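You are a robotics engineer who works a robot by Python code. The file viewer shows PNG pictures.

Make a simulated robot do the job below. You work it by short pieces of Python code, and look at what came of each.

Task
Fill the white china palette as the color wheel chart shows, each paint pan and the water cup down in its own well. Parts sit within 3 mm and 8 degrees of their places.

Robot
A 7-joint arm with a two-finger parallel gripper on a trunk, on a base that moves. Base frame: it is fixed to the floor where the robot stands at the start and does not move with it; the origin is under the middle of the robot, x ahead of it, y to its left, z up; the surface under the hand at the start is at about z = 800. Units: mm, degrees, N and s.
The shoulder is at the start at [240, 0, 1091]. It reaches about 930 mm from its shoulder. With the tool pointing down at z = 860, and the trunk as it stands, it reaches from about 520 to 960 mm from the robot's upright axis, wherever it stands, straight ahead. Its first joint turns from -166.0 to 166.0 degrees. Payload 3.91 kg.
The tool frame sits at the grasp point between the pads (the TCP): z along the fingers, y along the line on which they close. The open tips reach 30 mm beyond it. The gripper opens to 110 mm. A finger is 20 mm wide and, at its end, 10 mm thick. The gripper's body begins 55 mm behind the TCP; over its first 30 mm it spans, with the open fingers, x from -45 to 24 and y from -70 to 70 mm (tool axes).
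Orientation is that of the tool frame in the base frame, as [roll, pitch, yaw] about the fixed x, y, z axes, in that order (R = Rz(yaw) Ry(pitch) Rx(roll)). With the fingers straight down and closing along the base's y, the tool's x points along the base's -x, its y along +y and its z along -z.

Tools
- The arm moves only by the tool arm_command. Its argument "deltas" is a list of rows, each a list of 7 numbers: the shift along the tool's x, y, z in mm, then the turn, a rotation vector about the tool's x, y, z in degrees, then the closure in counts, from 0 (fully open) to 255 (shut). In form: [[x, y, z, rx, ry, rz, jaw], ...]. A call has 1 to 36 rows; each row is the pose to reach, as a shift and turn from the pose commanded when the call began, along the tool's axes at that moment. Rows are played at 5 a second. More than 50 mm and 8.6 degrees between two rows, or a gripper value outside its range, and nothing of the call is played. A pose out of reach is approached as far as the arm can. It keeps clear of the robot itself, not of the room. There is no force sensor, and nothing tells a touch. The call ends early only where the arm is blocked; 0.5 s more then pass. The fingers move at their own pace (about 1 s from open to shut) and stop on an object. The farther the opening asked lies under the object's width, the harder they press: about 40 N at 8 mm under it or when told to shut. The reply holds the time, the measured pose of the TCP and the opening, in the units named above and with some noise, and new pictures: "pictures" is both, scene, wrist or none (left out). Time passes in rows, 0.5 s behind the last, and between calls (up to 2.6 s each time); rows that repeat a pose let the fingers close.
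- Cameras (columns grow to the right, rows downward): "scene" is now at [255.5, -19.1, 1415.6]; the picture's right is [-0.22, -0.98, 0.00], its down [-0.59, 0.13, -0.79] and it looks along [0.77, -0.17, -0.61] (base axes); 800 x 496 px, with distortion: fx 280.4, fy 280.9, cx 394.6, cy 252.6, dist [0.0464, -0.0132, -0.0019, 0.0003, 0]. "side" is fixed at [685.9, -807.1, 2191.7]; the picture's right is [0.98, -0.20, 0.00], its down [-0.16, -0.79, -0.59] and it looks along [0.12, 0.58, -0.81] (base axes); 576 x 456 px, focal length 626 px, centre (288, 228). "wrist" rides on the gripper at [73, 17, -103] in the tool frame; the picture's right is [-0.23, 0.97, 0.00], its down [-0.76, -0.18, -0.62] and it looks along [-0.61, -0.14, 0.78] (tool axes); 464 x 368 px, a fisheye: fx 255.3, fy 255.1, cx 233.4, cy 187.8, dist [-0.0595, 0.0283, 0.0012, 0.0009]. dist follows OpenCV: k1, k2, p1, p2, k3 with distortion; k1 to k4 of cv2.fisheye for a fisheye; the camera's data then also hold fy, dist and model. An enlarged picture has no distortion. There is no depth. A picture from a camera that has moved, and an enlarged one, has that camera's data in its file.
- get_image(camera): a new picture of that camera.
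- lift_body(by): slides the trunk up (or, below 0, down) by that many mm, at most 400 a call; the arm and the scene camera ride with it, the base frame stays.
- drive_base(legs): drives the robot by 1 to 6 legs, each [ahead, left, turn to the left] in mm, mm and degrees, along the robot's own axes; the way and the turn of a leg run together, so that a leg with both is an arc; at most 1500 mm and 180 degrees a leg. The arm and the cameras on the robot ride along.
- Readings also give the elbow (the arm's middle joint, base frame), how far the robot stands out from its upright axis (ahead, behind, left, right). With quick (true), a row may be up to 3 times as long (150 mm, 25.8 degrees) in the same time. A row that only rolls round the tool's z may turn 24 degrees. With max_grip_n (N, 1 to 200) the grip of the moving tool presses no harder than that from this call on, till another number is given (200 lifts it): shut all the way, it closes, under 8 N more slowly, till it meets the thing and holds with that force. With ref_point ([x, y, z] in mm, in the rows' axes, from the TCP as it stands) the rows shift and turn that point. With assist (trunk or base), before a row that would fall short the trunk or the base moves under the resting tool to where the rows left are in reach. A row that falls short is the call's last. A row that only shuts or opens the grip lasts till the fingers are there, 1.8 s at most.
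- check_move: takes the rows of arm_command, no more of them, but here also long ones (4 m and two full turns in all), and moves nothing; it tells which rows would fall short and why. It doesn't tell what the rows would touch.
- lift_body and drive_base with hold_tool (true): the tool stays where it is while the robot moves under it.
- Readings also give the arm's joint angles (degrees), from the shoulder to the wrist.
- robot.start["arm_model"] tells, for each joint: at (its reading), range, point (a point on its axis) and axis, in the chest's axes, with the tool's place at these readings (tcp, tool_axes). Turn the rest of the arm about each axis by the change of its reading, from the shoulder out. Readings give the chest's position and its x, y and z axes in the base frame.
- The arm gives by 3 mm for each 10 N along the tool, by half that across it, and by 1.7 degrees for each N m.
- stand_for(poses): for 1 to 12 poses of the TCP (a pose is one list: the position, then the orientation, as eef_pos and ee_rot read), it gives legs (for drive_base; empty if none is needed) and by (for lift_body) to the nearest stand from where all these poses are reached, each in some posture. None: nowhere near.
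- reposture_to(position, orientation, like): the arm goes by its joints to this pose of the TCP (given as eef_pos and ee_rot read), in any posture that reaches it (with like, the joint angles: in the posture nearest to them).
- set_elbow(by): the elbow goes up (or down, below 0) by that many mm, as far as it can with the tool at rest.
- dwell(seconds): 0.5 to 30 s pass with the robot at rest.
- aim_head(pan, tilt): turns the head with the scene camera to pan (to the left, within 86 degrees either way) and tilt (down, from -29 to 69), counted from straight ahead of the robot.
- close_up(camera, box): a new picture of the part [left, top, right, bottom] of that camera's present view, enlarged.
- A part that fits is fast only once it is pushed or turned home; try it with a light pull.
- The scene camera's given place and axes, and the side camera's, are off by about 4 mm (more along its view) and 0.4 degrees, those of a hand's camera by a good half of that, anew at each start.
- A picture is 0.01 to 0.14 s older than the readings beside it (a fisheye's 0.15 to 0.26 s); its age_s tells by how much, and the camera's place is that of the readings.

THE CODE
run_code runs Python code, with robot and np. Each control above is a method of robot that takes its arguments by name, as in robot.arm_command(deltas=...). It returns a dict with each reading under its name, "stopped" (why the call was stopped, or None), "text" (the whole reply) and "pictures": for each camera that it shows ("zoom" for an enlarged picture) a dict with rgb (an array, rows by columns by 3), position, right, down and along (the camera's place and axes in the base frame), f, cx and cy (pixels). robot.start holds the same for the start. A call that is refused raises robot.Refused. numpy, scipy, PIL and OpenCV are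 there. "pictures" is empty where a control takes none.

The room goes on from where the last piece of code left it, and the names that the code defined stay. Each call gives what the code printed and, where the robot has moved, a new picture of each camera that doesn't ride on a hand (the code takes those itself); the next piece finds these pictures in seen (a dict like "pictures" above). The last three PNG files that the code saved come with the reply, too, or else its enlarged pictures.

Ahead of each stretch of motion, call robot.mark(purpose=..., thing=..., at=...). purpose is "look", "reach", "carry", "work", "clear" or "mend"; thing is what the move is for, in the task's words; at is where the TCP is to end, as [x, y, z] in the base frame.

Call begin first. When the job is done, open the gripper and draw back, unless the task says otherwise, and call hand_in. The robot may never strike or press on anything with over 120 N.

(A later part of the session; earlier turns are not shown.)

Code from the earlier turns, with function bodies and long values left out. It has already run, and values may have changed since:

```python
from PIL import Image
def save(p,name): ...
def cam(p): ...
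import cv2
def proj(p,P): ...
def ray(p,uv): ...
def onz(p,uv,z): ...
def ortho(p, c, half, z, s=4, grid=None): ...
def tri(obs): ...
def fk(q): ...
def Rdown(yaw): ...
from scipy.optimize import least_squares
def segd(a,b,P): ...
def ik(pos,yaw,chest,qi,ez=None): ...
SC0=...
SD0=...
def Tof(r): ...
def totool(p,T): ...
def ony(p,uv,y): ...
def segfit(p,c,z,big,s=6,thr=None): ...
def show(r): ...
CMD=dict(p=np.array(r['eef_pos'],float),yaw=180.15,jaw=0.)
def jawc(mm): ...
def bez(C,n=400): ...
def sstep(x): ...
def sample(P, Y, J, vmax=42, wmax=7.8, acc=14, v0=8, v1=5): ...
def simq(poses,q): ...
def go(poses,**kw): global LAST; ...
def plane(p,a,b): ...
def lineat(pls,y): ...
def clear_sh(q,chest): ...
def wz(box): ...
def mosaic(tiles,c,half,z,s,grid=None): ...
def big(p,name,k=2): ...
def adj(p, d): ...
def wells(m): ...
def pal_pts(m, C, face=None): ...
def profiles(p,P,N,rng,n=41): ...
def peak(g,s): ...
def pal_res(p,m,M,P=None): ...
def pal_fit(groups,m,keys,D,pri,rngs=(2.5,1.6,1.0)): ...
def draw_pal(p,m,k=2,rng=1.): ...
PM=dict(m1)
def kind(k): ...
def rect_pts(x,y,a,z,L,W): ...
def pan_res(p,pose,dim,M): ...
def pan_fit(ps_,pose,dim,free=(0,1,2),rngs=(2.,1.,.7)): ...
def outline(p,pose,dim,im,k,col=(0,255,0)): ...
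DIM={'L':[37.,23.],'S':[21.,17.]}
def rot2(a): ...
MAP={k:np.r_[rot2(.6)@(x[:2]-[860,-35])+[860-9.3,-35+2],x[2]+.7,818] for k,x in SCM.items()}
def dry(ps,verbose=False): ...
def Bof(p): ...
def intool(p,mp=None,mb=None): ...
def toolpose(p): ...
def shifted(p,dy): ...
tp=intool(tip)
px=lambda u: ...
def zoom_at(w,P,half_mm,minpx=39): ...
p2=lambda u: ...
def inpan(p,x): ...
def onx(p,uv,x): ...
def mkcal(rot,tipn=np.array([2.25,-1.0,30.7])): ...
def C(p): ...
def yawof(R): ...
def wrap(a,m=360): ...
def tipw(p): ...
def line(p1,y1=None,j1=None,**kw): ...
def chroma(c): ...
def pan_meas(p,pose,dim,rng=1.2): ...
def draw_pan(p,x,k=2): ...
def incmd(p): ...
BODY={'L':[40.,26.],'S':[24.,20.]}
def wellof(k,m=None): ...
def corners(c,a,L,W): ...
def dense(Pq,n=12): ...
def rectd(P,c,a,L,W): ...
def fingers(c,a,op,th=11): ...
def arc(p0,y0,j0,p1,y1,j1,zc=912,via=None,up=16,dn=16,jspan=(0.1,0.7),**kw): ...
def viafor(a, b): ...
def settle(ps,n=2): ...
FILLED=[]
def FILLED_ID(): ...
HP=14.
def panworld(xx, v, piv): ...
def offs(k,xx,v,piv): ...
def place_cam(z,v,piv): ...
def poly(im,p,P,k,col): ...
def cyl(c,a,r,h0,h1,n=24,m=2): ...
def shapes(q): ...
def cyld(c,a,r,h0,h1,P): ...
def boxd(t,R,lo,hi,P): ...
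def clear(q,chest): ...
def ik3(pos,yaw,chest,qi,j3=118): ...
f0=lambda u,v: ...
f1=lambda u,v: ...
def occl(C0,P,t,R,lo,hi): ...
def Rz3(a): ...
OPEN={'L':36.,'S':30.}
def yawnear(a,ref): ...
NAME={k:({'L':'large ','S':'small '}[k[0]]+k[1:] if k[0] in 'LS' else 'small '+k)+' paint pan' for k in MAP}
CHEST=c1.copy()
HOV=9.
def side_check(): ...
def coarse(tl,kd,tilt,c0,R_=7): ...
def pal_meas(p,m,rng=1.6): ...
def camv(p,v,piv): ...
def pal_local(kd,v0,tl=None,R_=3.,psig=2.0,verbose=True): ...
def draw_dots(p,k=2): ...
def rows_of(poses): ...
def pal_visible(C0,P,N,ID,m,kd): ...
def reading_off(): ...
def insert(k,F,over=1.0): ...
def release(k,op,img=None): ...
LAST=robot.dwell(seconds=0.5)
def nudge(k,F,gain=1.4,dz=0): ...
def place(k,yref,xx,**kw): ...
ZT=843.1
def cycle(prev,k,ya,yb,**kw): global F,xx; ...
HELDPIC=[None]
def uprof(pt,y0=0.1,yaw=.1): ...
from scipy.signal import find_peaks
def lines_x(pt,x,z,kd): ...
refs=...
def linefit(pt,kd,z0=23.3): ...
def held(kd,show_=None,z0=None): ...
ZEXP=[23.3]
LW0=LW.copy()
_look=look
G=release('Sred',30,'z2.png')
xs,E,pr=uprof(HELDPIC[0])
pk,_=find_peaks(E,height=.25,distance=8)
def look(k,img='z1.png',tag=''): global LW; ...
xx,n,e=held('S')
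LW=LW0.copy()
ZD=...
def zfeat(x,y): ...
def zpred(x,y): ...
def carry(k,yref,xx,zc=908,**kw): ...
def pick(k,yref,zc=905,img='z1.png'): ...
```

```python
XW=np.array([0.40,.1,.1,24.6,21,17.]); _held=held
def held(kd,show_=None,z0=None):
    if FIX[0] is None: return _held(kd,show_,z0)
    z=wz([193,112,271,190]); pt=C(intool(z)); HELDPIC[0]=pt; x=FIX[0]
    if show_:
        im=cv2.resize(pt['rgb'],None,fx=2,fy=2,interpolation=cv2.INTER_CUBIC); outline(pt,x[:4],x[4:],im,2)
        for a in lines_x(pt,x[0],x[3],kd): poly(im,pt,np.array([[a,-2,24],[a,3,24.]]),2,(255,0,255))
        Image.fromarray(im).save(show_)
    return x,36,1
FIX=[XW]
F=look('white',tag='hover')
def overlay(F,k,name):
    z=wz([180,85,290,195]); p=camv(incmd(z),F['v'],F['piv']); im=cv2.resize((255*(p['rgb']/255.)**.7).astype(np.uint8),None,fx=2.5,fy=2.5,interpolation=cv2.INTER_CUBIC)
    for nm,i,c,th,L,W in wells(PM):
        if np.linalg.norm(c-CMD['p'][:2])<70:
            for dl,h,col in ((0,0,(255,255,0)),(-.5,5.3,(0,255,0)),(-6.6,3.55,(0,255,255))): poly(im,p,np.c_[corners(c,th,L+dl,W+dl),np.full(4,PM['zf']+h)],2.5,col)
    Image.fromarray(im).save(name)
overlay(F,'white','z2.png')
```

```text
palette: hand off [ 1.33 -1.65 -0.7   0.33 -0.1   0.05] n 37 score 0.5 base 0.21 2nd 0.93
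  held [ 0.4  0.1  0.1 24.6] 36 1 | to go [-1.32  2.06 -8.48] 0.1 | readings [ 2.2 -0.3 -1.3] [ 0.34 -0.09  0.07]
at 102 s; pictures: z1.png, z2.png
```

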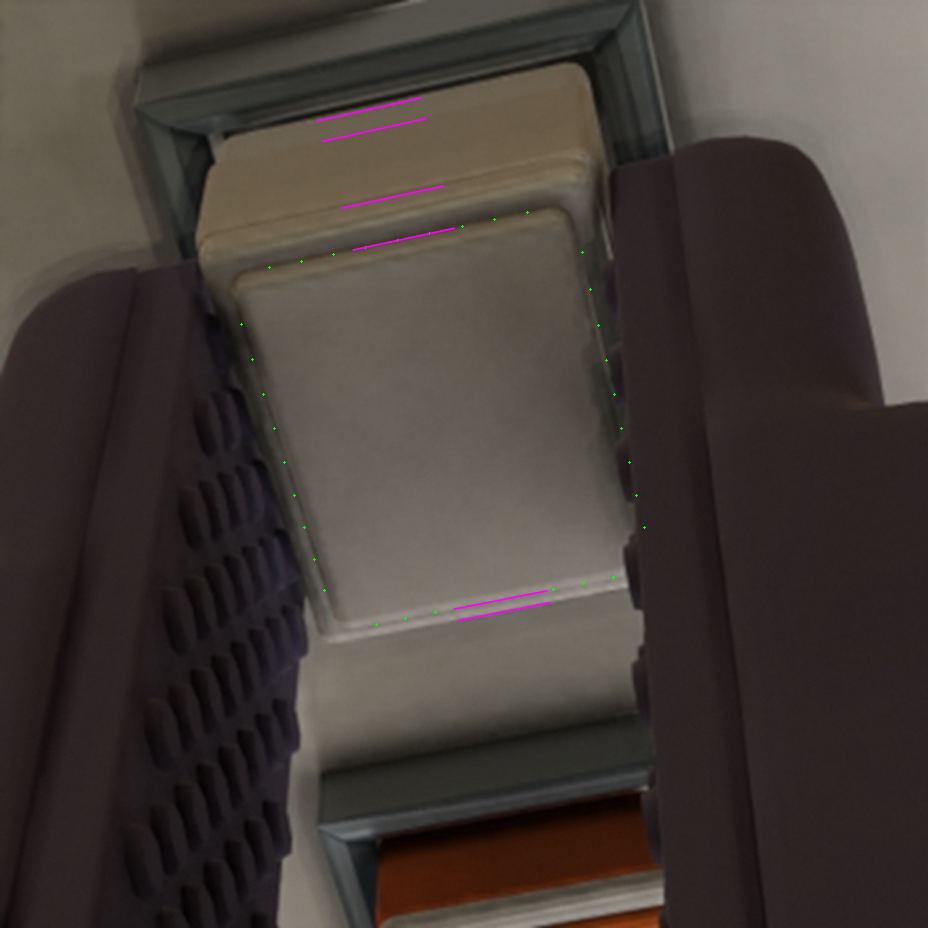

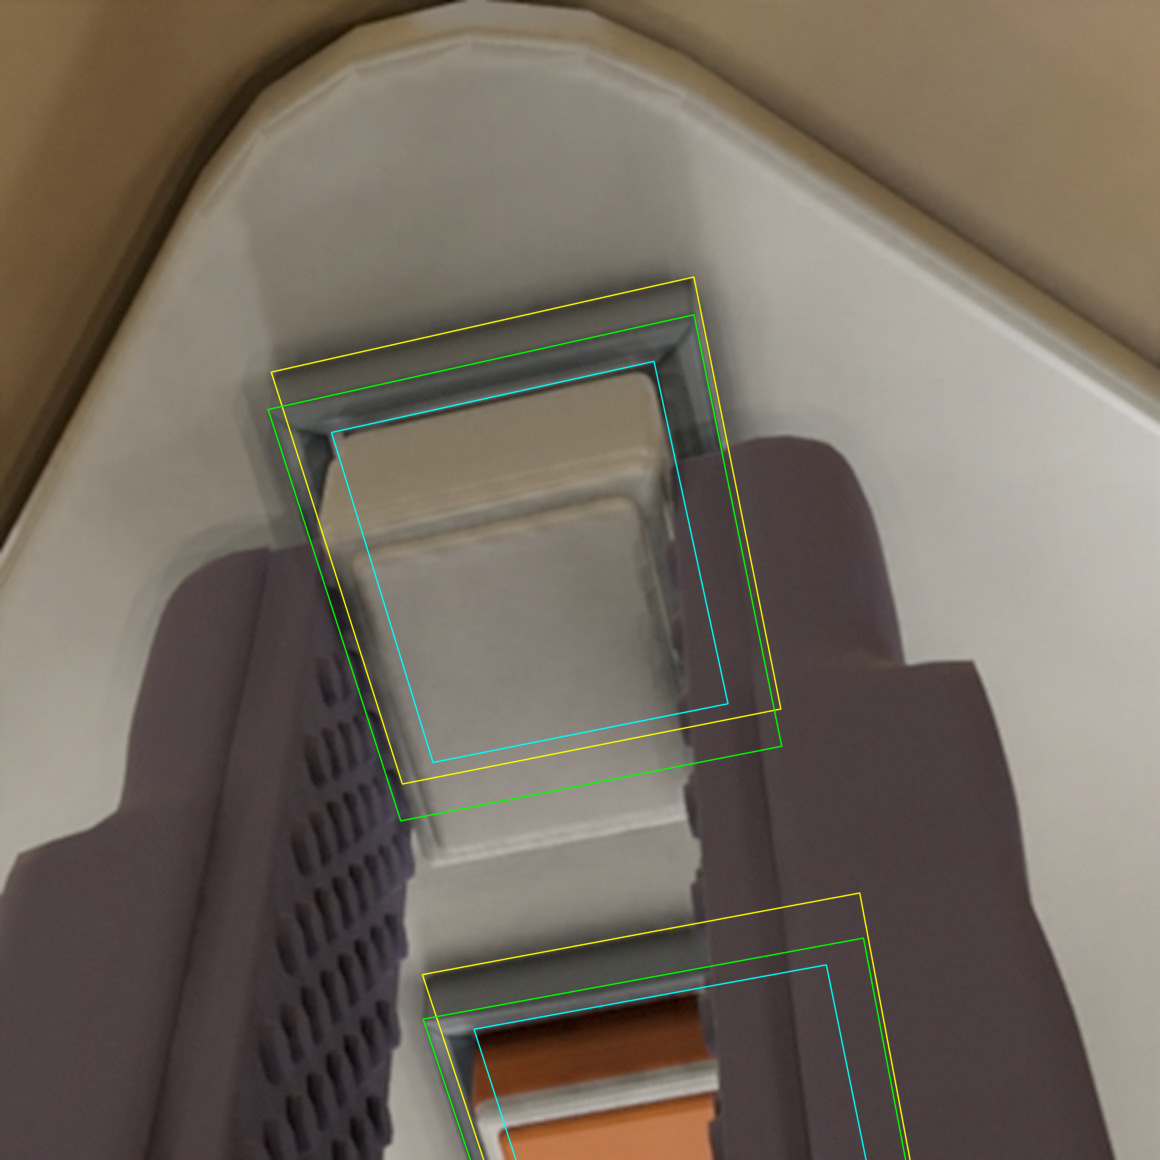

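```python
F=insert('white',F,over=1.3); overlay(F,'white','z2.png')
```

```text
n 5 stop None t 102.9 err [ 0.6 -0.8  1.1] rot [-179.8, 0.1, -44.6] cmdyaw 315.5 open 18.7 q [-23.  92. 111.  68.  80.  71.   2.] elb [759.8, 400.7, 1161.6] ch [318.3, 289.5, 1159.5] clr 38.0
  palette: hand off [ 1.23 -1.32  0.77  0.14 -0.13 -0.1 ] n 29 score 0.5 base 0.2 2nd 0.96
  held [ 0.4  0.1  0.1 24.6] 36 1 | to go [ 0.09 -0.34 -0.18] 0.14 | readings [ 1.1 -1.   0.5] [ 0.13 -0.09 -0.1 ]
at 103 s; pictures: scene, side, z1.png, z2.png
```

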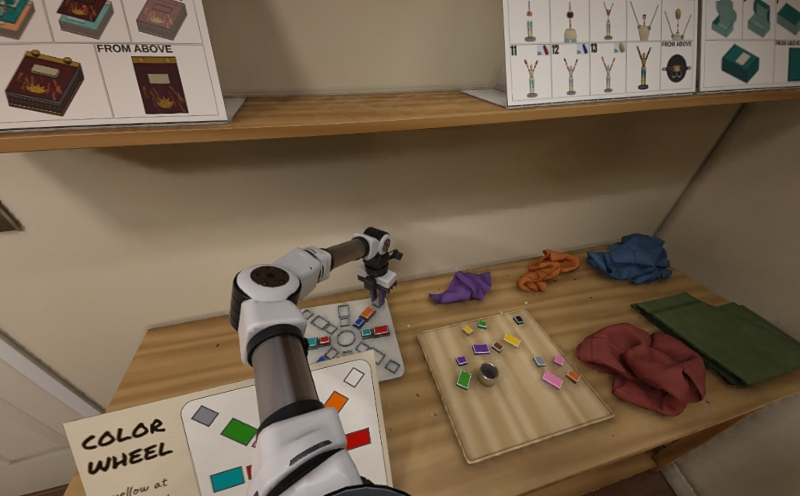

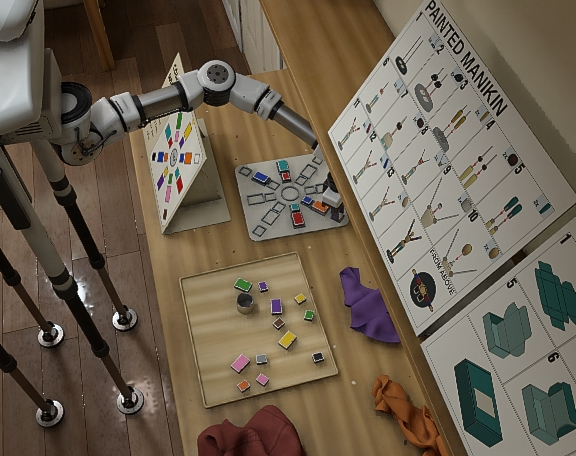

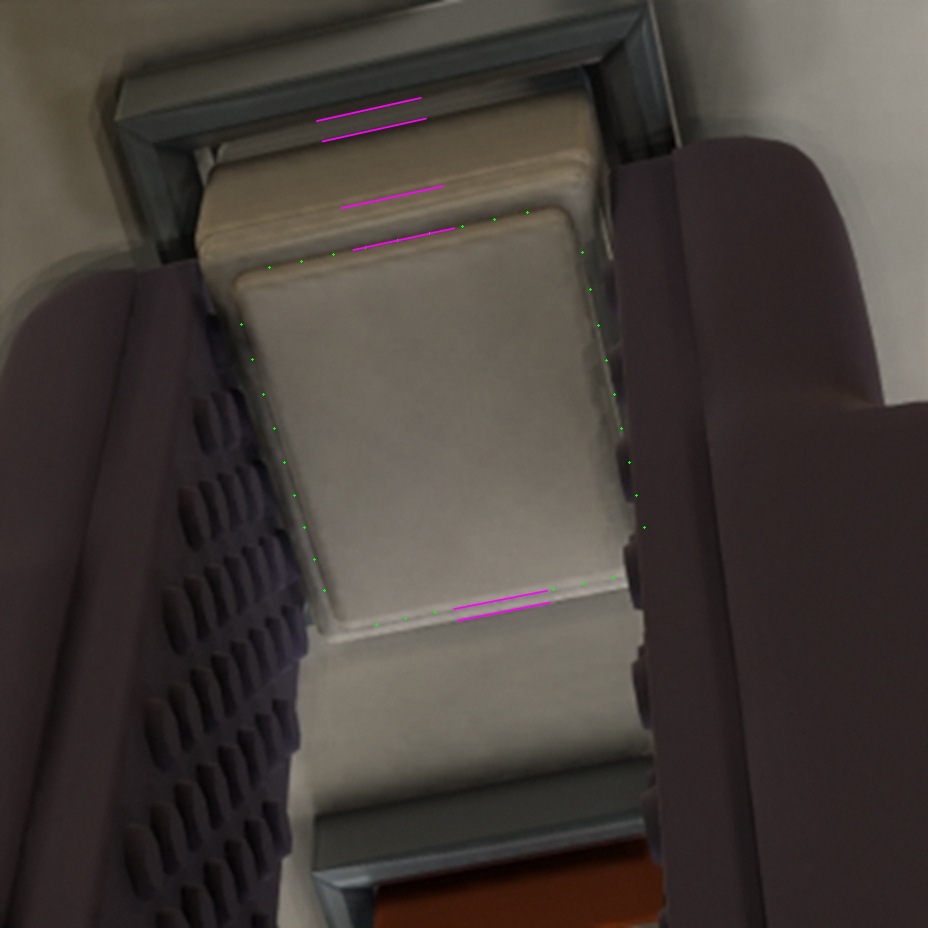

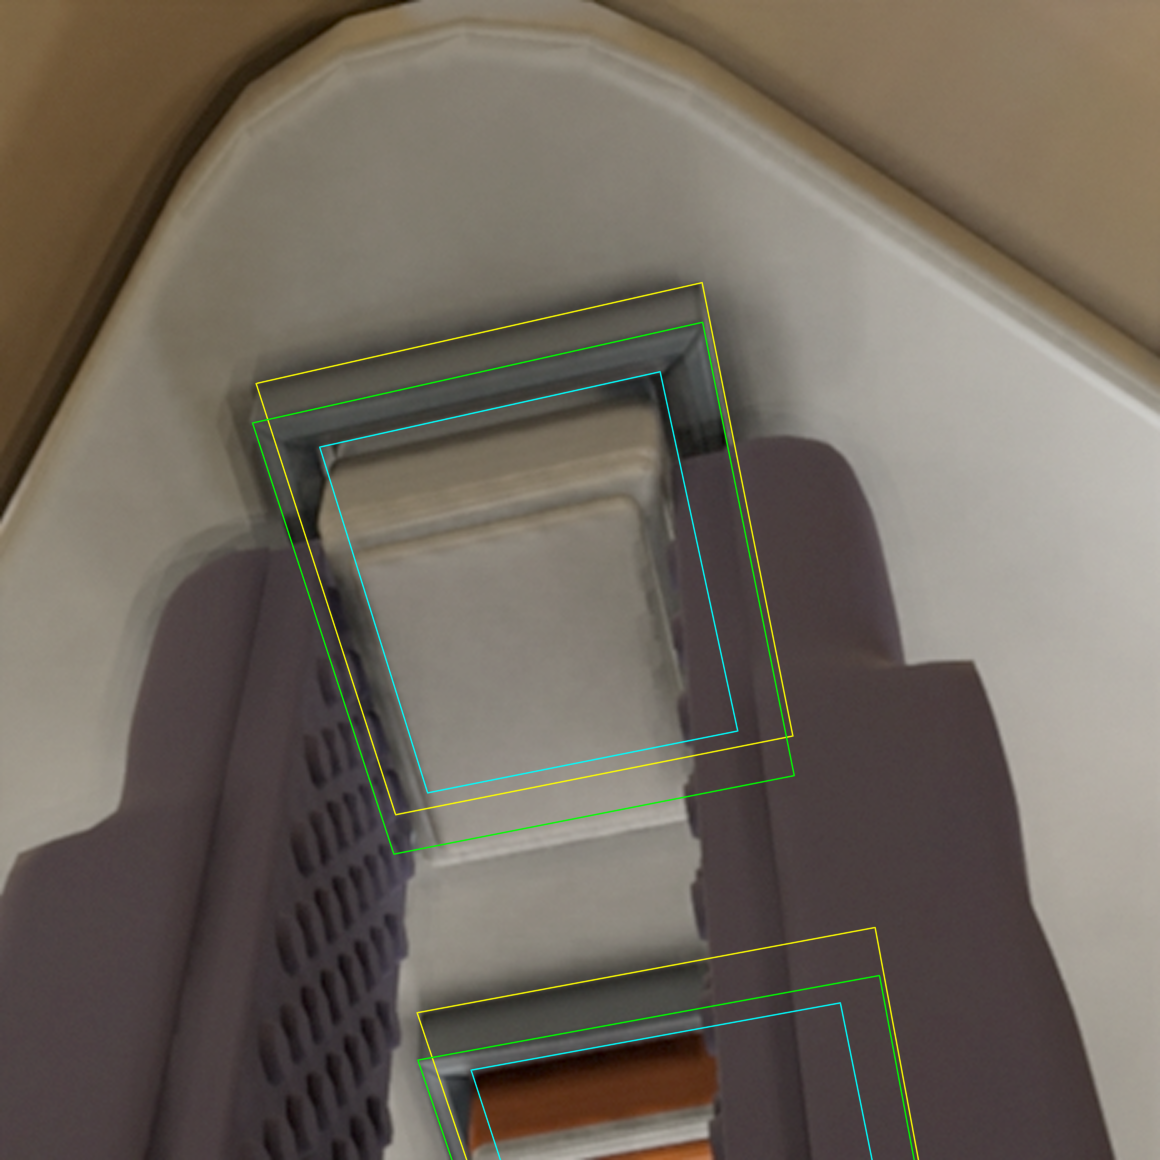

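```python
G=release('white',30,'z2.png'); FIX[0]=None
xx=pick('black',366,img='z3.png')
c,th=wellof('black'); p1=np.r_[c,846.]
ps=arc(CMD['p'],CMD['yaw'],255,p1,315.,255,zc=908,via=viafor(CMD['p'],p1),up=14,dn=28); dry(ps)
q,e=ik3(CMD['p']+[0,0,50],CMD['yaw'],CHEST,np.array(LAST['joint angles']),125); print(q.round(),fk(q)[2][3]+CHEST); Q=simq(ps[2:],q); print(Q[-1].round(),[clear(a,CHEST).min() for a in Q])
```

```text
n 1 stop None t 103.8 err [0.4 0.9 0.5] rot [-179.8, 0.1, -44.6] cmdyaw 315.5 open 30.0 q [-23.  92. 111.  68.  80.  71.   2.] elb [761.1, 401.1, 1161.4] ch [318.2, 289.7, 1159.5] clr 38.0
  palette: hand off [ 0.27  0.72 -0.59  0.15 -0.18 -0.05] n 40 score 0.52 base 0.22 2nd 0.92
  held [ 0.4  0.1  0.1 24.6] 36 1 | to go [ 1.05 -2.37  1.18] 0.1 | readings [1.2 0.5 0.2] [ 0.16 -0.14 -0.06]
dry: n 16 chart 43.0 shelf 122 qend [ 25.  89. 112.  46.  75.  74. -75.] every row is in reach
n 17 stop None t 107.5 err [3.2 2.4 0.2] rot [179.9, -0.1, 6.3] cmdyaw 366.1 open 30.0 q [ 25.  90. 113.  46.  74.  74. -75.] elb [731.1, 109.6, 1141.1] ch [316.3, 289.7, 1157.4] clr 59.0
  before closing [ 3.2  2.7 -1.1] dz -1.5
n 1 stop None t 108.7 err [3.1 2.2 0.1] rot [179.9, -0.1, 6.3] cmdyaw 366.1 open 19.0 q [ 25.  90. 113.  46.  74.  74. -75.] elb [731.1, 109.6, 1141.1] ch [316.3, 289.6, 1157.4] clr 59.0
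  held black [-1.67  0.1   0.1  24.7 ] n 36 0.76 expected z 24.8
dry: n 20 chart 35.0 shelf 107 qend [-69. 105. 118. 118.  89.  58.  -0.] every row is in reach
[ 26. 100. 125.  49.  59.  71. -74.] [ 725.30463297  104.67227498 1198.90518103]
[-61. 117. 129. 118.  79.  45.   2.] [np.float64(107.0), np.float64(118.0), np.float64(129.0), np.float64(138.0), np.float64(146.0), np.float64(145.0), np.float64(138.0), np.float64(117.0), np.float64(104.0), np.float64(89.0), np.float64(69.0), np.float64(62.0), np.float64(59.0), np.float64(58.0), np.float64(61.0), np.float64(56.0), np.float64(50.0), np.float64(48.0)]
at 109 s; pictures: scene, side, z2.png, z3.png
```

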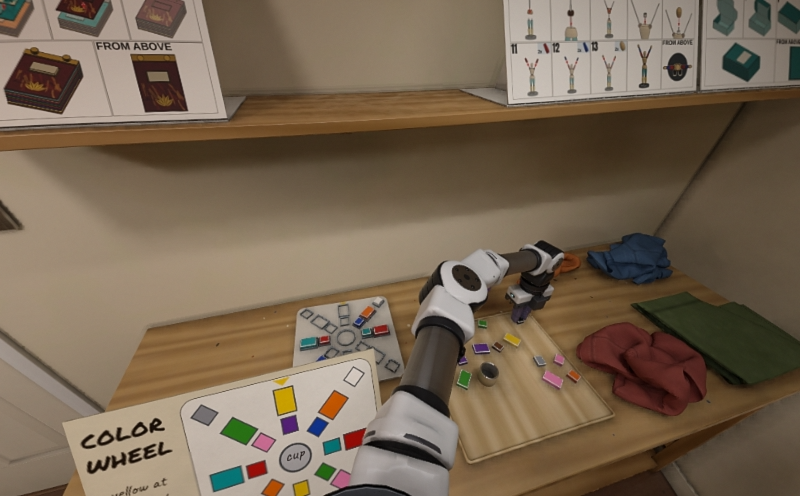

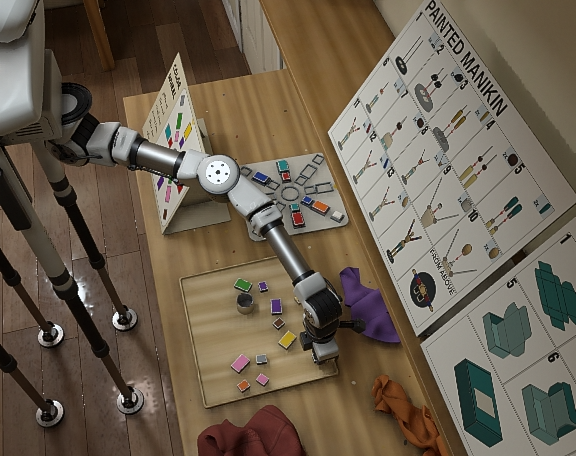

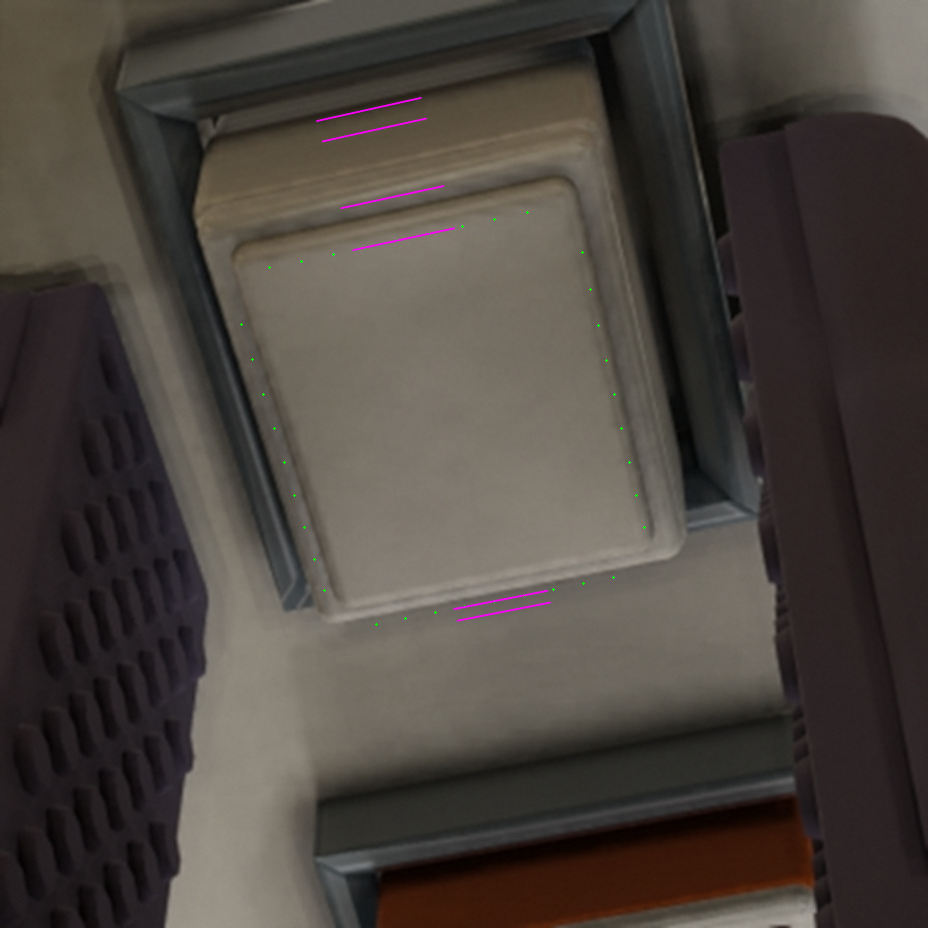

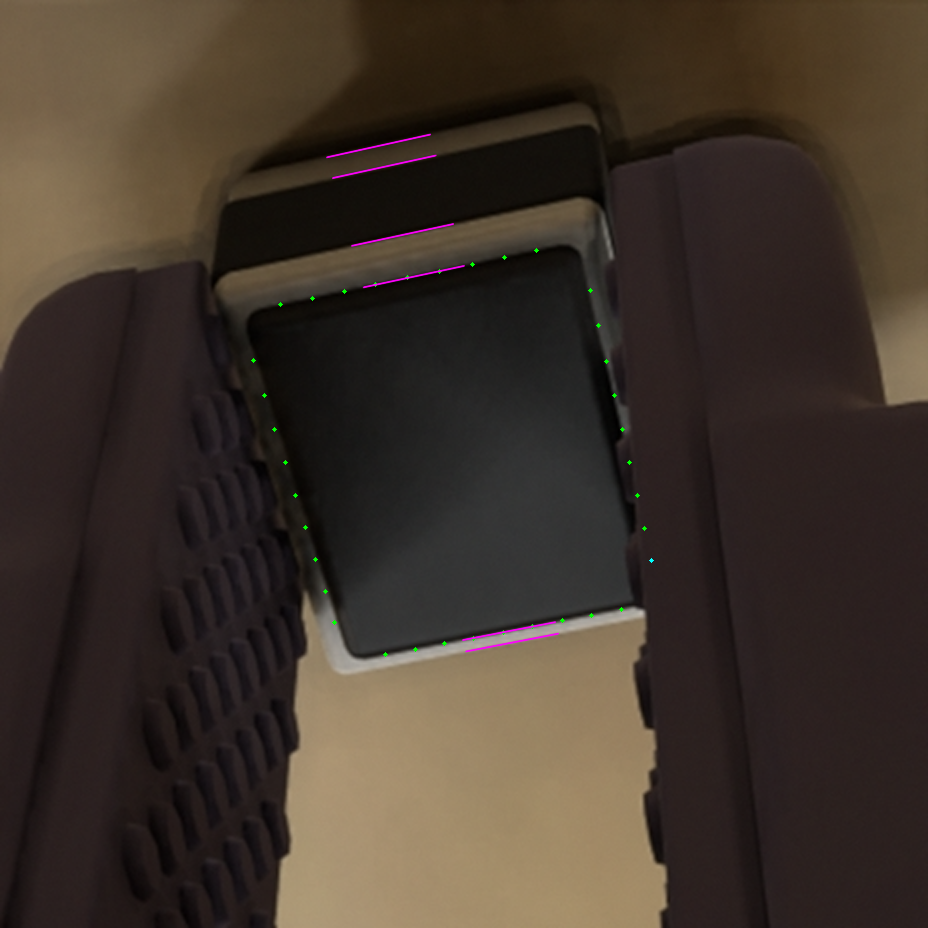

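```python
F=place('black',315,xx)
```

```text
dry: n 22 chart 40.0 shelf 107 qend [-69. 106. 117. 118.  88.  59.  -0.] every row is in reach
n 22 stop None t 113.2 err [1.9 1.1 0.4] rot [-179.7, 0.0, -44.4] cmdyaw 315.4 open 19.0 q [-69. 104. 116. 118.  89.  61.  -1.] elb [571.0, 607.9, 1232.6] ch [316.6, 289.7, 1159.7] clr 37.0
  palette: hand off [ 0.97 -0.52  0.29  0.18 -0.22  0.25] n 138 score 0.52 base 0.25 2nd 0.78
  held [-1.65  0.1   0.1  24.73] 30 0.7 | to go [-0.98  0.94 -7.15] -0.1 | readings [ 2.2  0.1 -0.2] [ 0.21 -0.21  0.23]
n 5 stop None t 114.3 err [ 0.7 -0.3  3. ] rot [-179.8, -0.2, -44.7] cmdyaw 315.3 open 19.0 q [-70. 104. 116. 118.  90.  60.  -1.] elb [568.2, 609.3, 1229.6] ch [316.5, 289.6, 1159.8] clr 31.0
  palette: hand off [ 0.36 -0.89  2.1   0.   -0.33 -0.04] n 123 score 0.49 base 0.25 2nd 0.84
  held [-1.53  0.1   0.1  24.52] 30 0.69 | to go [ 0.52  0.45 -0.72] 0.29 | readings [ 1.3 -0.6  1.7] [ 0.05 -0.32 -0.06]
at 114 s; pictures: scene, side, z1.png
```

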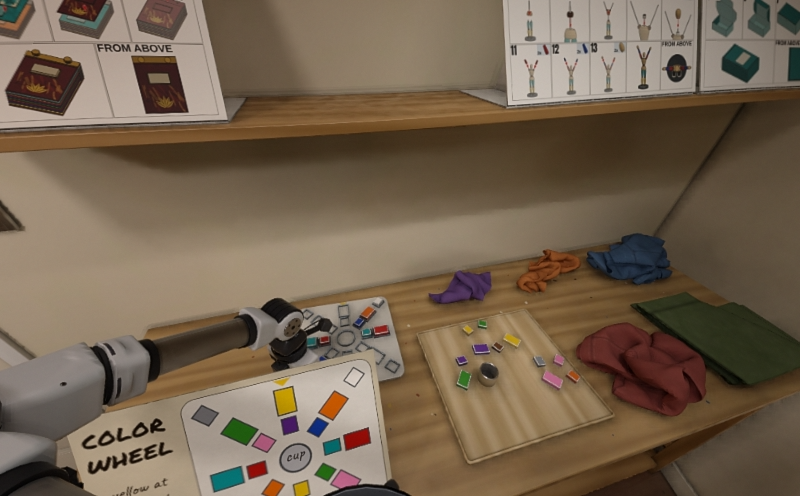

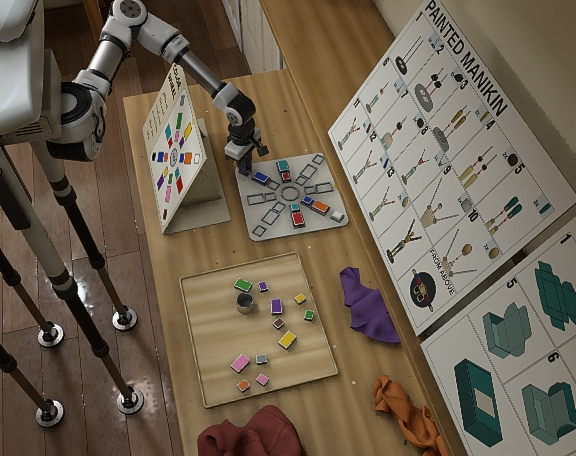

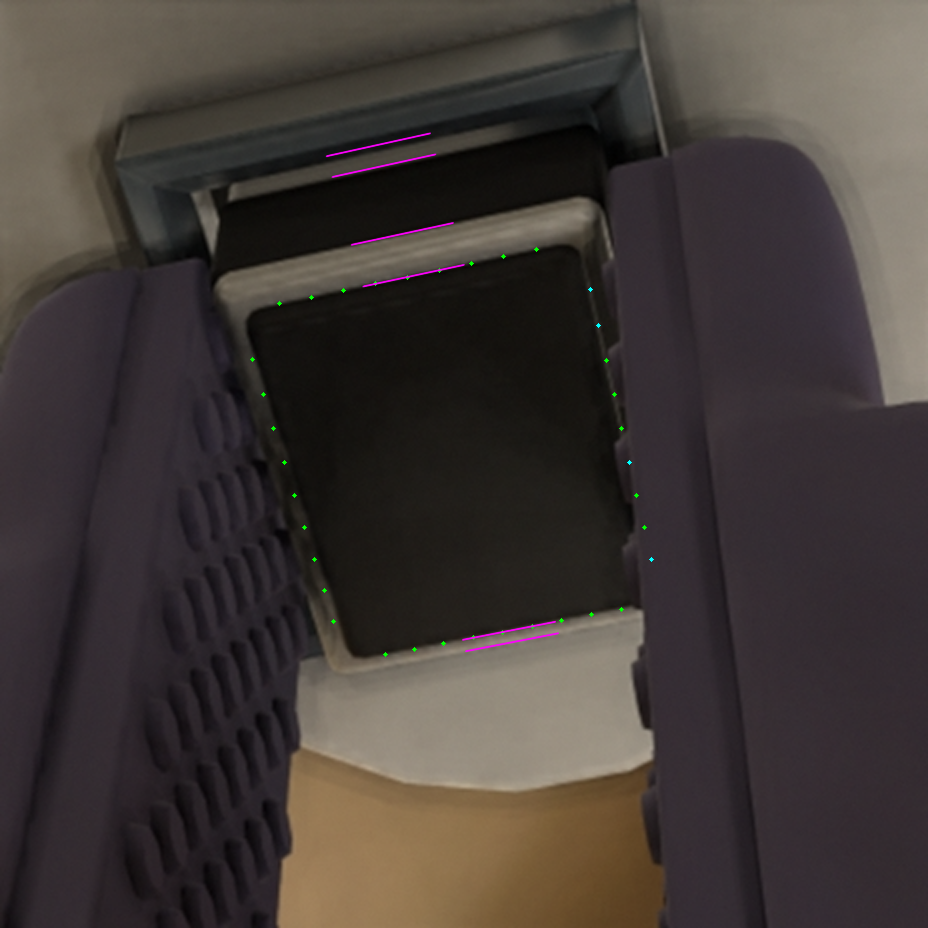

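```python
HOV=10.
print('finger outline',onx(C(tp),px([[1140,470],[1215,675],[1310,675],[1391,905]]),9.5).round(1))
def register(p,names,d0=np.zeros(6)):
    d=np.array(d0,float); p['_f']=p['rgb'].astype(np.float32)
    off=[]
    for k in names:
        f=segfit(p,MAP[k][:2]+REG0,820,k[0]=='L'); off.append(f[0]-MAP[k][:2])
    sh=np.r_[np.median(off,0),0]; p=dict(p,position=p['position']-sh)
    for rg in (2.,1.2,.8):
        Ms={k:pan_meas(adj(p,d),MAP[k],DIM[kind(k)],rg) for k in names}
        s=least_squares(lambda d:np.concatenate([pan_res(adj(p,d),MAP[k],DIM[kind(k)],Ms[k])/.2 for k in names]+[d/[6,6,6,.5,.5,.5]]),d,loss='soft_l1'); d=s.x
    print(sh.round(1),d.round(2),np.median(np.abs(s.fun)).round(2)*.2); return adj(p,d)
left=['Lgreen','Spurple','Lpurple','brown','Lyellow','Lpink']
REG0=np.array([5,-2.]); A_=register(dict(SC0[0]),left[:5]+['Lorange','Sblue'])
REG0=np.array([-2,-5.]); B_=register(dict(SD0[0]),['Lgreen','Spurple','Lteal','Steal','Lpurple'])
zsn=robot.close_up(camera='scene',box=[440,320,573,403])['pictures']['zoom']; REG0=np.array([4,-2.]); C_=register(dict(zsn),left)
Image.fromarray(np.hstack([ortho(p,[735,-32],40,846,7,10) for p in (A_,B_,C_)])).save('z1.png')
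```

```text
finger outline [[  9.5  29.4  26. ]
 [  9.5  29.6   3. ]
 [  9.5  33.6   1.2]
 [  9.5  33.2 -17.8]]
[ 5.1 -3.3  0. ] [ 5.79 -1.29 -1.77 -0.02 -0.47 -0.37] 0.05600000000000001
[-4.6 -1.3  0. ] [-12.64   2.26  -8.03   0.11   0.47   0.08] 0.048
[ 0.8 -0.3  0. ] [-0.74 -1.96 -5.04 -0.16 -0.2  -0.42] 0.048
at 114 s; pictures: z1.png
```

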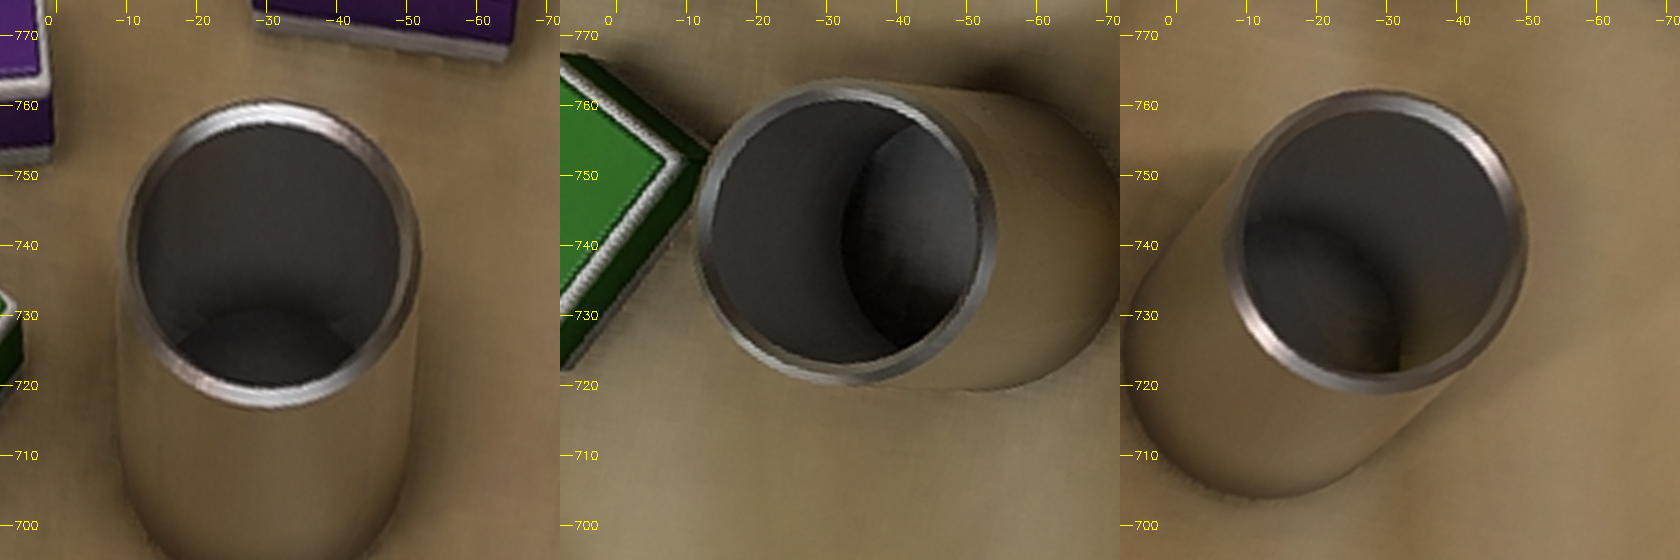

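```python
CUP=np.array([742.3,-30.6]); CUPTOP=842.
def obstacles(skip):
    O=[]
    for k,x in MAP.items():
        if k in skip: continue
        if k in FILLED: c,th=wellof(k); top=PM['zf']+14.3
        else: c,th,top=x[:2],x[2],820.
        e=dense(corners(c,th,*BODY[kind(k)]),14); e=np.vstack([e,c+(e-c)*.5]); O+=[np.c_[e,np.full(len(e),top-d)] for d in (0,6)]
    if 'cup' not in skip:
        an=np.linspace(0,2*np.pi,60); cc,top=(CUP,CUPTOP) if 'cup' not in FILLED else (np.array([PM['x'],PM['y']]),PM['zf']+36)
        O+=[np.c_[cc[0]+22*np.cos(an),cc[1]+22*np.sin(an),np.full(60,top-d)] for d in range(0,36,5)]
    return np.vstack(O)
def near_parts(ps,skip,heldk=None):
    O=obstacles(skip); best=(1e9,); seq=[(CMD['p'],CMD['yaw'],CMD['jaw'])]+list(ps)
    for (a,ya,ja),(b,yb,jb) in zip(seq[:-1],seq[1:]):
        for s in np.linspace(0,1,5)[1:]:
            p=a+(b-a)*s; R=Rdown(ya+(yb-ya)*s); op=110*(1-(ja+(jb-ja)*s)/255)/2
            if heldk: op=LAST['opening']/2
            B=[([-10,op,3],[10,op+10.6,30]),([-10,-op-10.6,3],[10,-op,30]),([-10,op,-55],[10,op+14.6,3]),([-10,-op-14.6,-55],[10,-op,3])]
            if heldk in MAP: l,w_=np.array(BODY[kind(heldk)])/2; B.append(([-l-1,-w_,22],[l+1,w_,39]))
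            elif heldk=='cup': B.append(([-22,-22,CUPZ[0]],[22,22,CUPZ[1]]))
            d=min(boxd(p,R,np.array(lo,float),np.array(hi,float),O) for lo,hi in B)
            if d<best[0]: best=(round(d,1),p.round())
    return best
CUR=[None]
_dry=dry
def dry(ps,verbose=False):
    c=_dry(ps,verbose); heldk=CUR[0] if CMD['jaw']>250 else None
    b=near_parts(ps,[CUR[0]]+([] if heldk else FILLED[-1:]),heldk); print('  parts',b)
    return c if b[0]>3 else -1
def cycle(prev,k,ya,yb,**kw):
    global xx,F
    op=(35 if kind(prev)=='L' else 29) if kind(prev)!=kind(k) else OPEN[kind(k)]
    G=release(prev,op,'z2.png')
    if abs(G['d'][2])>1.4 or np.linalg.norm(G['d'][:2])>1.4: print('SEAT?'); return
    CUR[0]=k; xx=pick(k,ya,img='z3.png')
    if xx is None: return
    if not (21<xx[3]<26.3 and abs(xx[3]-ZEXP[0])<1.6 and abs(xx[0])<3.5 and abs(LAST['opening']-(25.2 if kind(k)=='L' else 19.0))<.8): print('GRIP?'); return
    F=place(k,yb,xx,**kw)
OPEN['L']=35.
cycle('black','Lgreen',322,225,up=22)
```

```text
n 1 stop None t 115.1 err [ 0.1  1.1 -0.3] rot [-179.8, -0.2, -44.7] cmdyaw 315.3 open 29.2 q [-70. 104. 116. 118.  90.  60.  -1.] elb [567.9, 610.9, 1226.8] ch [316.5, 289.7, 1159.7] clr 30.0
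  palette: hand off [-0.98 -0.57 -0.39  0.01 -0.32 -0.02] n 121 score 0.49 base 0.25 2nd 0.92
  held [-0.39 -0.59 -0.07 22.09] 30 0.7 | to go [ 0.58  0.44 -0.66] 0.1 | readings [ 0.7  0.5 -0.9] [ 0.05 -0.29 -0.04]
dry: n 15 chart 38.0 shelf 117 qend [-15.  99. 114. 117.  92.  65. -62.] every row is in reach
  parts (np.float64(7.0), array([746.,  28., 844.]))
n 16 stop None t 118.5 err [1.4 1.6 1.5] rot [-179.7, -0.1, -38.1] cmdyaw 321.8 open 35.0 q [-15. 100. 114. 117.  92.  65. -62.] elb [772.0, 353.1, 1207.2] ch [316.6, 289.7, 1159.7] clr 55.0
  before closing [1.4 1.2 0.6] dz -0.2
n 1 stop None t 119.7 err [1.1 1.5 1.3] rot [-179.7, -0.1, -38.1] cmdyaw 321.8 open 25.2 q [-15. 100. 114. 118.  93.  65. -62.] elb [769.3, 356.2, 1204.9] ch [316.6, 289.7, 1159.7] clr 54.0
  held Lgreen [-0.1   0.1   0.1  23.18] n 36 0.69 expected z 23.4
dry: n 20 chart 27.0 shelf 117 qend [-47.  93. 109.  81.  83.  72. 102.] every row is in reach
  parts (np.float64(10.1), array([746.,  28., 846.]))
n 20 stop None t 123.8 err [-0.3  1.1  1.9] rot [179.8, 0.6, -134.7] cmdyaw 225.4 open 25.2 q [-46.  94. 109.  81.  84.  72. 102.] elb [690.0, 530.6, 1167.9] ch [316.6, 289.6, 1159.7] clr 28.0
  palette: hand off [ 0.48 -0.06  1.27  0.44 -0.21  0.03] n 323 score 0.42 base 0.22 2nd 0.74
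  held [-0.11  0.1   0.1  23.29] 36 0.71 | to go [ -0.48   0.47 -10.7 ] 0.12 | readings [0.  0.5 0.9] [ 0.51 -0.25 -0.14]
n 6 stop None t 125.1 err [0.6 0.4 3.3] rot [179.8, 0.2, -134.3] cmdyaw 225.5 open 25.2 q [-46.  93. 110.  80.  84.  71. 102.] elb [688.6, 531.2, 1164.5] ch [316.3, 289.7, 1159.8] clr 22.0
  palette: hand off [-0.31  0.02  2.96  0.26 -0.06 -0.01] n 311 score 0.44 base 0.23 2nd 0.76
  held [-0.04  0.1   0.1  23.19] 36 0.7 | to go [ 0.83 -0.03 -0.49] 0.04 | readings [0.6 0.2 2.6] [ 0.28 -0.04  0.13]
at 125 s; pictures: scene, side, z2.png, z3.png, z1.png
```

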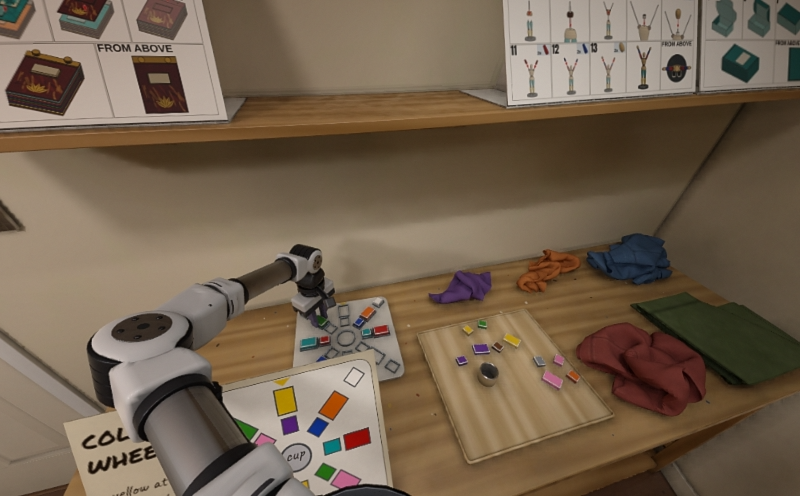

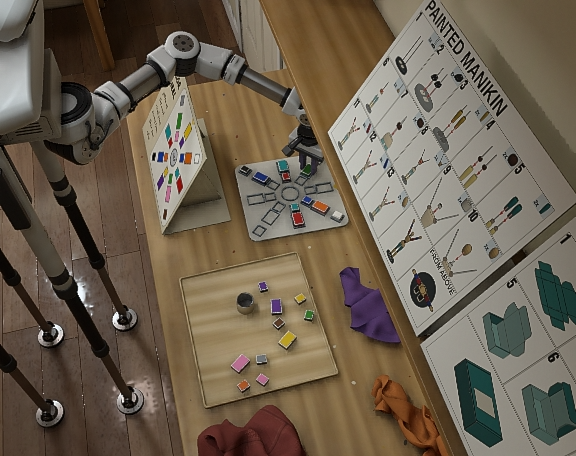

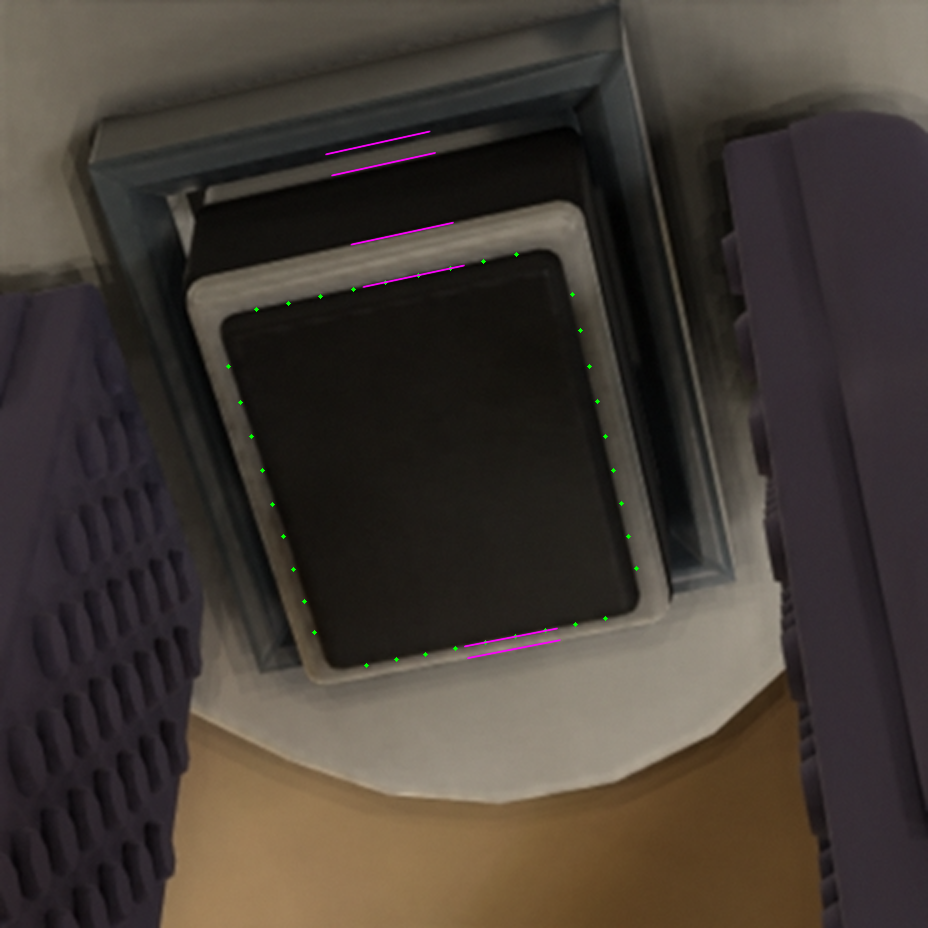

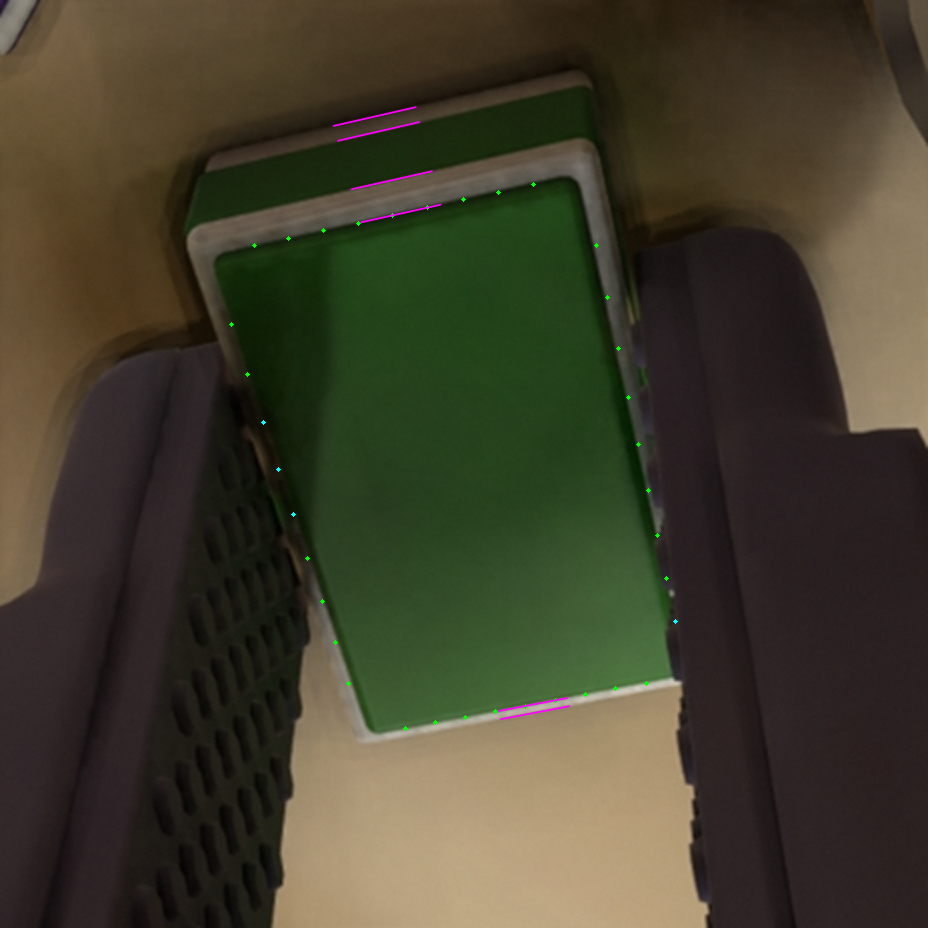

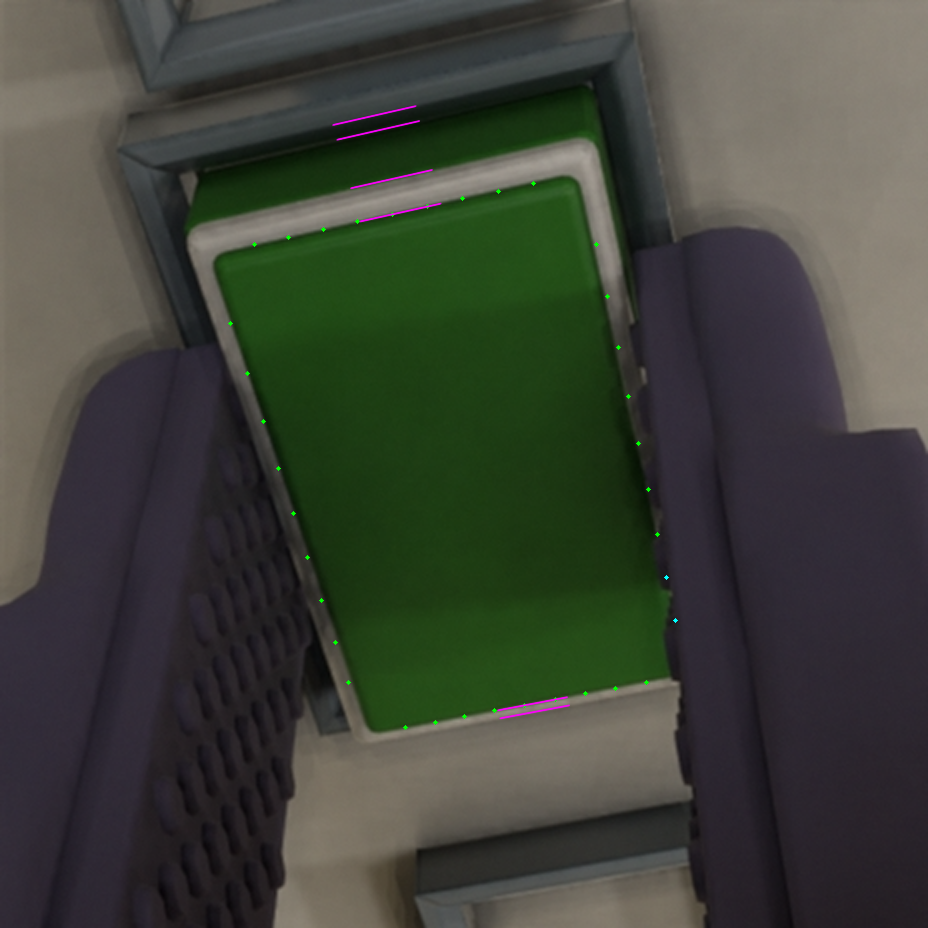

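```python
CHEST=np.array([317.3,289.7,1159.6])
def simq2(poses,q):
    out=[]; q=np.array(q,float)
    for ps_ in poses:
        q=simq([ps_],q)[0]
        for it in range(3):
            ex=max((q[2]-118)*.3,(q[1]-104)*.45)
            if ex<=0: break
            t,R,pts,axs=fk(q); Jm=np.vstack([np.cross(axs,t-pts).T,axs.T*300]); nv=np.linalg.svd(Jm)[2][-1]; nv/=nv[2]; q=q-nv*min(ex,3)/3
        out.append(q.copy())
    return np.array(out)
def simplan(plan,raise_at=()):
    q=np.array(LAST['joint angles']); cur=(CMD['p'],CMD['yaw'])
    for k,ya,yb in plan:
        pk=np.r_[MAP[k][:2],843.] if k!='cup' else np.r_[CUP,855.]; pl=np.r_[wellof(k)[0],846.] if k!='cup' else np.array([PM['x'],PM['y'],858.])
        ps=arc(*cur,0,pk,ya,0,via=viafor(cur[0],pk)); Q=simq2(ps,q); q=Q[-1]; c1=min(clear(a,CHEST).min() for a in Q); n1=len(ps); j1=q[2]
        if k in raise_at: q,_=ik3(pk,ya,CHEST,q,135)
        ps=arc(pk,ya,0,pl,yb,0,via=viafor(pk,pl)); Q=simq2(ps,q); q=Q[-1]; cur=(pl,yb)
        print(k,n1,c1,round(j1),'|',len(ps),min(clear(a,CHEST).min() for a in Q),q.round())
P2=[('Lpink',218,225),('Sorange',206,315),('Spink',312,225),('gray',177,225),('Sgreen',244,225),('Lpurple',262,180),('Syellow',205,180),('Lyellow',220,180),('brown',213,225),('Spurple',274,360),('cup',315,315)]
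simplan(P2); print(); simplan(P2,('Lpink','gray','Lyellow'))
```

```text
Lpink 20 29.0 108 | 16 49.0 [-45.  98. 112. 113.  91.  67.  68.]
Sorange 17 58.0 107 | 20 46.0 [-56.  99. 113. 107.  88.  65.  -4.]
Spink 20 53.0 108 | 20 21.0 [-48.  92. 108.  89.  87.  72.  95.]
gray 19 27.0 105 | 21 7.0 [-44.  89. 107.  67.  84.  74. 113.]
Sgreen 18 15.0 107 | 14 36.0 [-48.  95. 110. 108.  91.  69.  76.]
Lpurple 13 45.0 109 | 15 22.0 [-58.  97. 112. 120.  95.  68. 119.]
Syellow 14 29.0 107 | 14 34.0 [-54.  95. 111. 111.  92.  69. 124.]
Lyellow 16 30.0 107 | 17 13.0 [-37.  89. 106.  74.  86.  74. 144.]
brown 16 21.0 107 | 12 42.0 [-42.  97. 112. 119.  95.  68.  59.]
Spurple 11 52.0 110 | 16 38.0 [-41.  95. 112.  85.  83.  69. -42.]
cup 15 45.0 110 | 14 50.0 [-48.  97. 111. 100.  86.  68.  -4.]

Lpink 20 29.0 108 | 16 60.0 [-45.  99. 113. 113.  90.  65.  68.]
Sorange 17 62.0 108 | 20 46.0 [-56.  99. 113. 107.  88.  65.  -4.]
Spink 20 53.0 108 | 20 21.0 [-48.  92. 108.  89.  87.  72.  95.]
gray 19 27.0 105 | 21 28.0 [-42.  94. 114.  67.  76.  70. 114.]
Sgreen 18 35.0 115 | 14 59.0 [-46. 100. 114. 108.  87.  64.  76.]
Lpurple 13 63.0 113 | 15 29.0 [-57.  99. 113. 120.  93.  65. 119.]
Syellow 14 38.0 109 | 14 43.0 [-54.  98. 112. 111.  91.  67. 123.]
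Lyellow 16 39.0 109 | 17 40.0 [-35.  95. 114.  74.  78.  68. 145.]
brown 16 47.0 115 | 12 56.0 [-41. 100. 114. 119.  92.  64.  58.]
Spurple 11 59.0 113 | 16 50.0 [-40.  97. 115.  85.  80.  66. -41.]
cup 15 57.0 111 | 14 54.0 [-48.  98. 112. 100.  85.  67.  -4.]
at 125 s; pictures: none, as the robot has not moved
```

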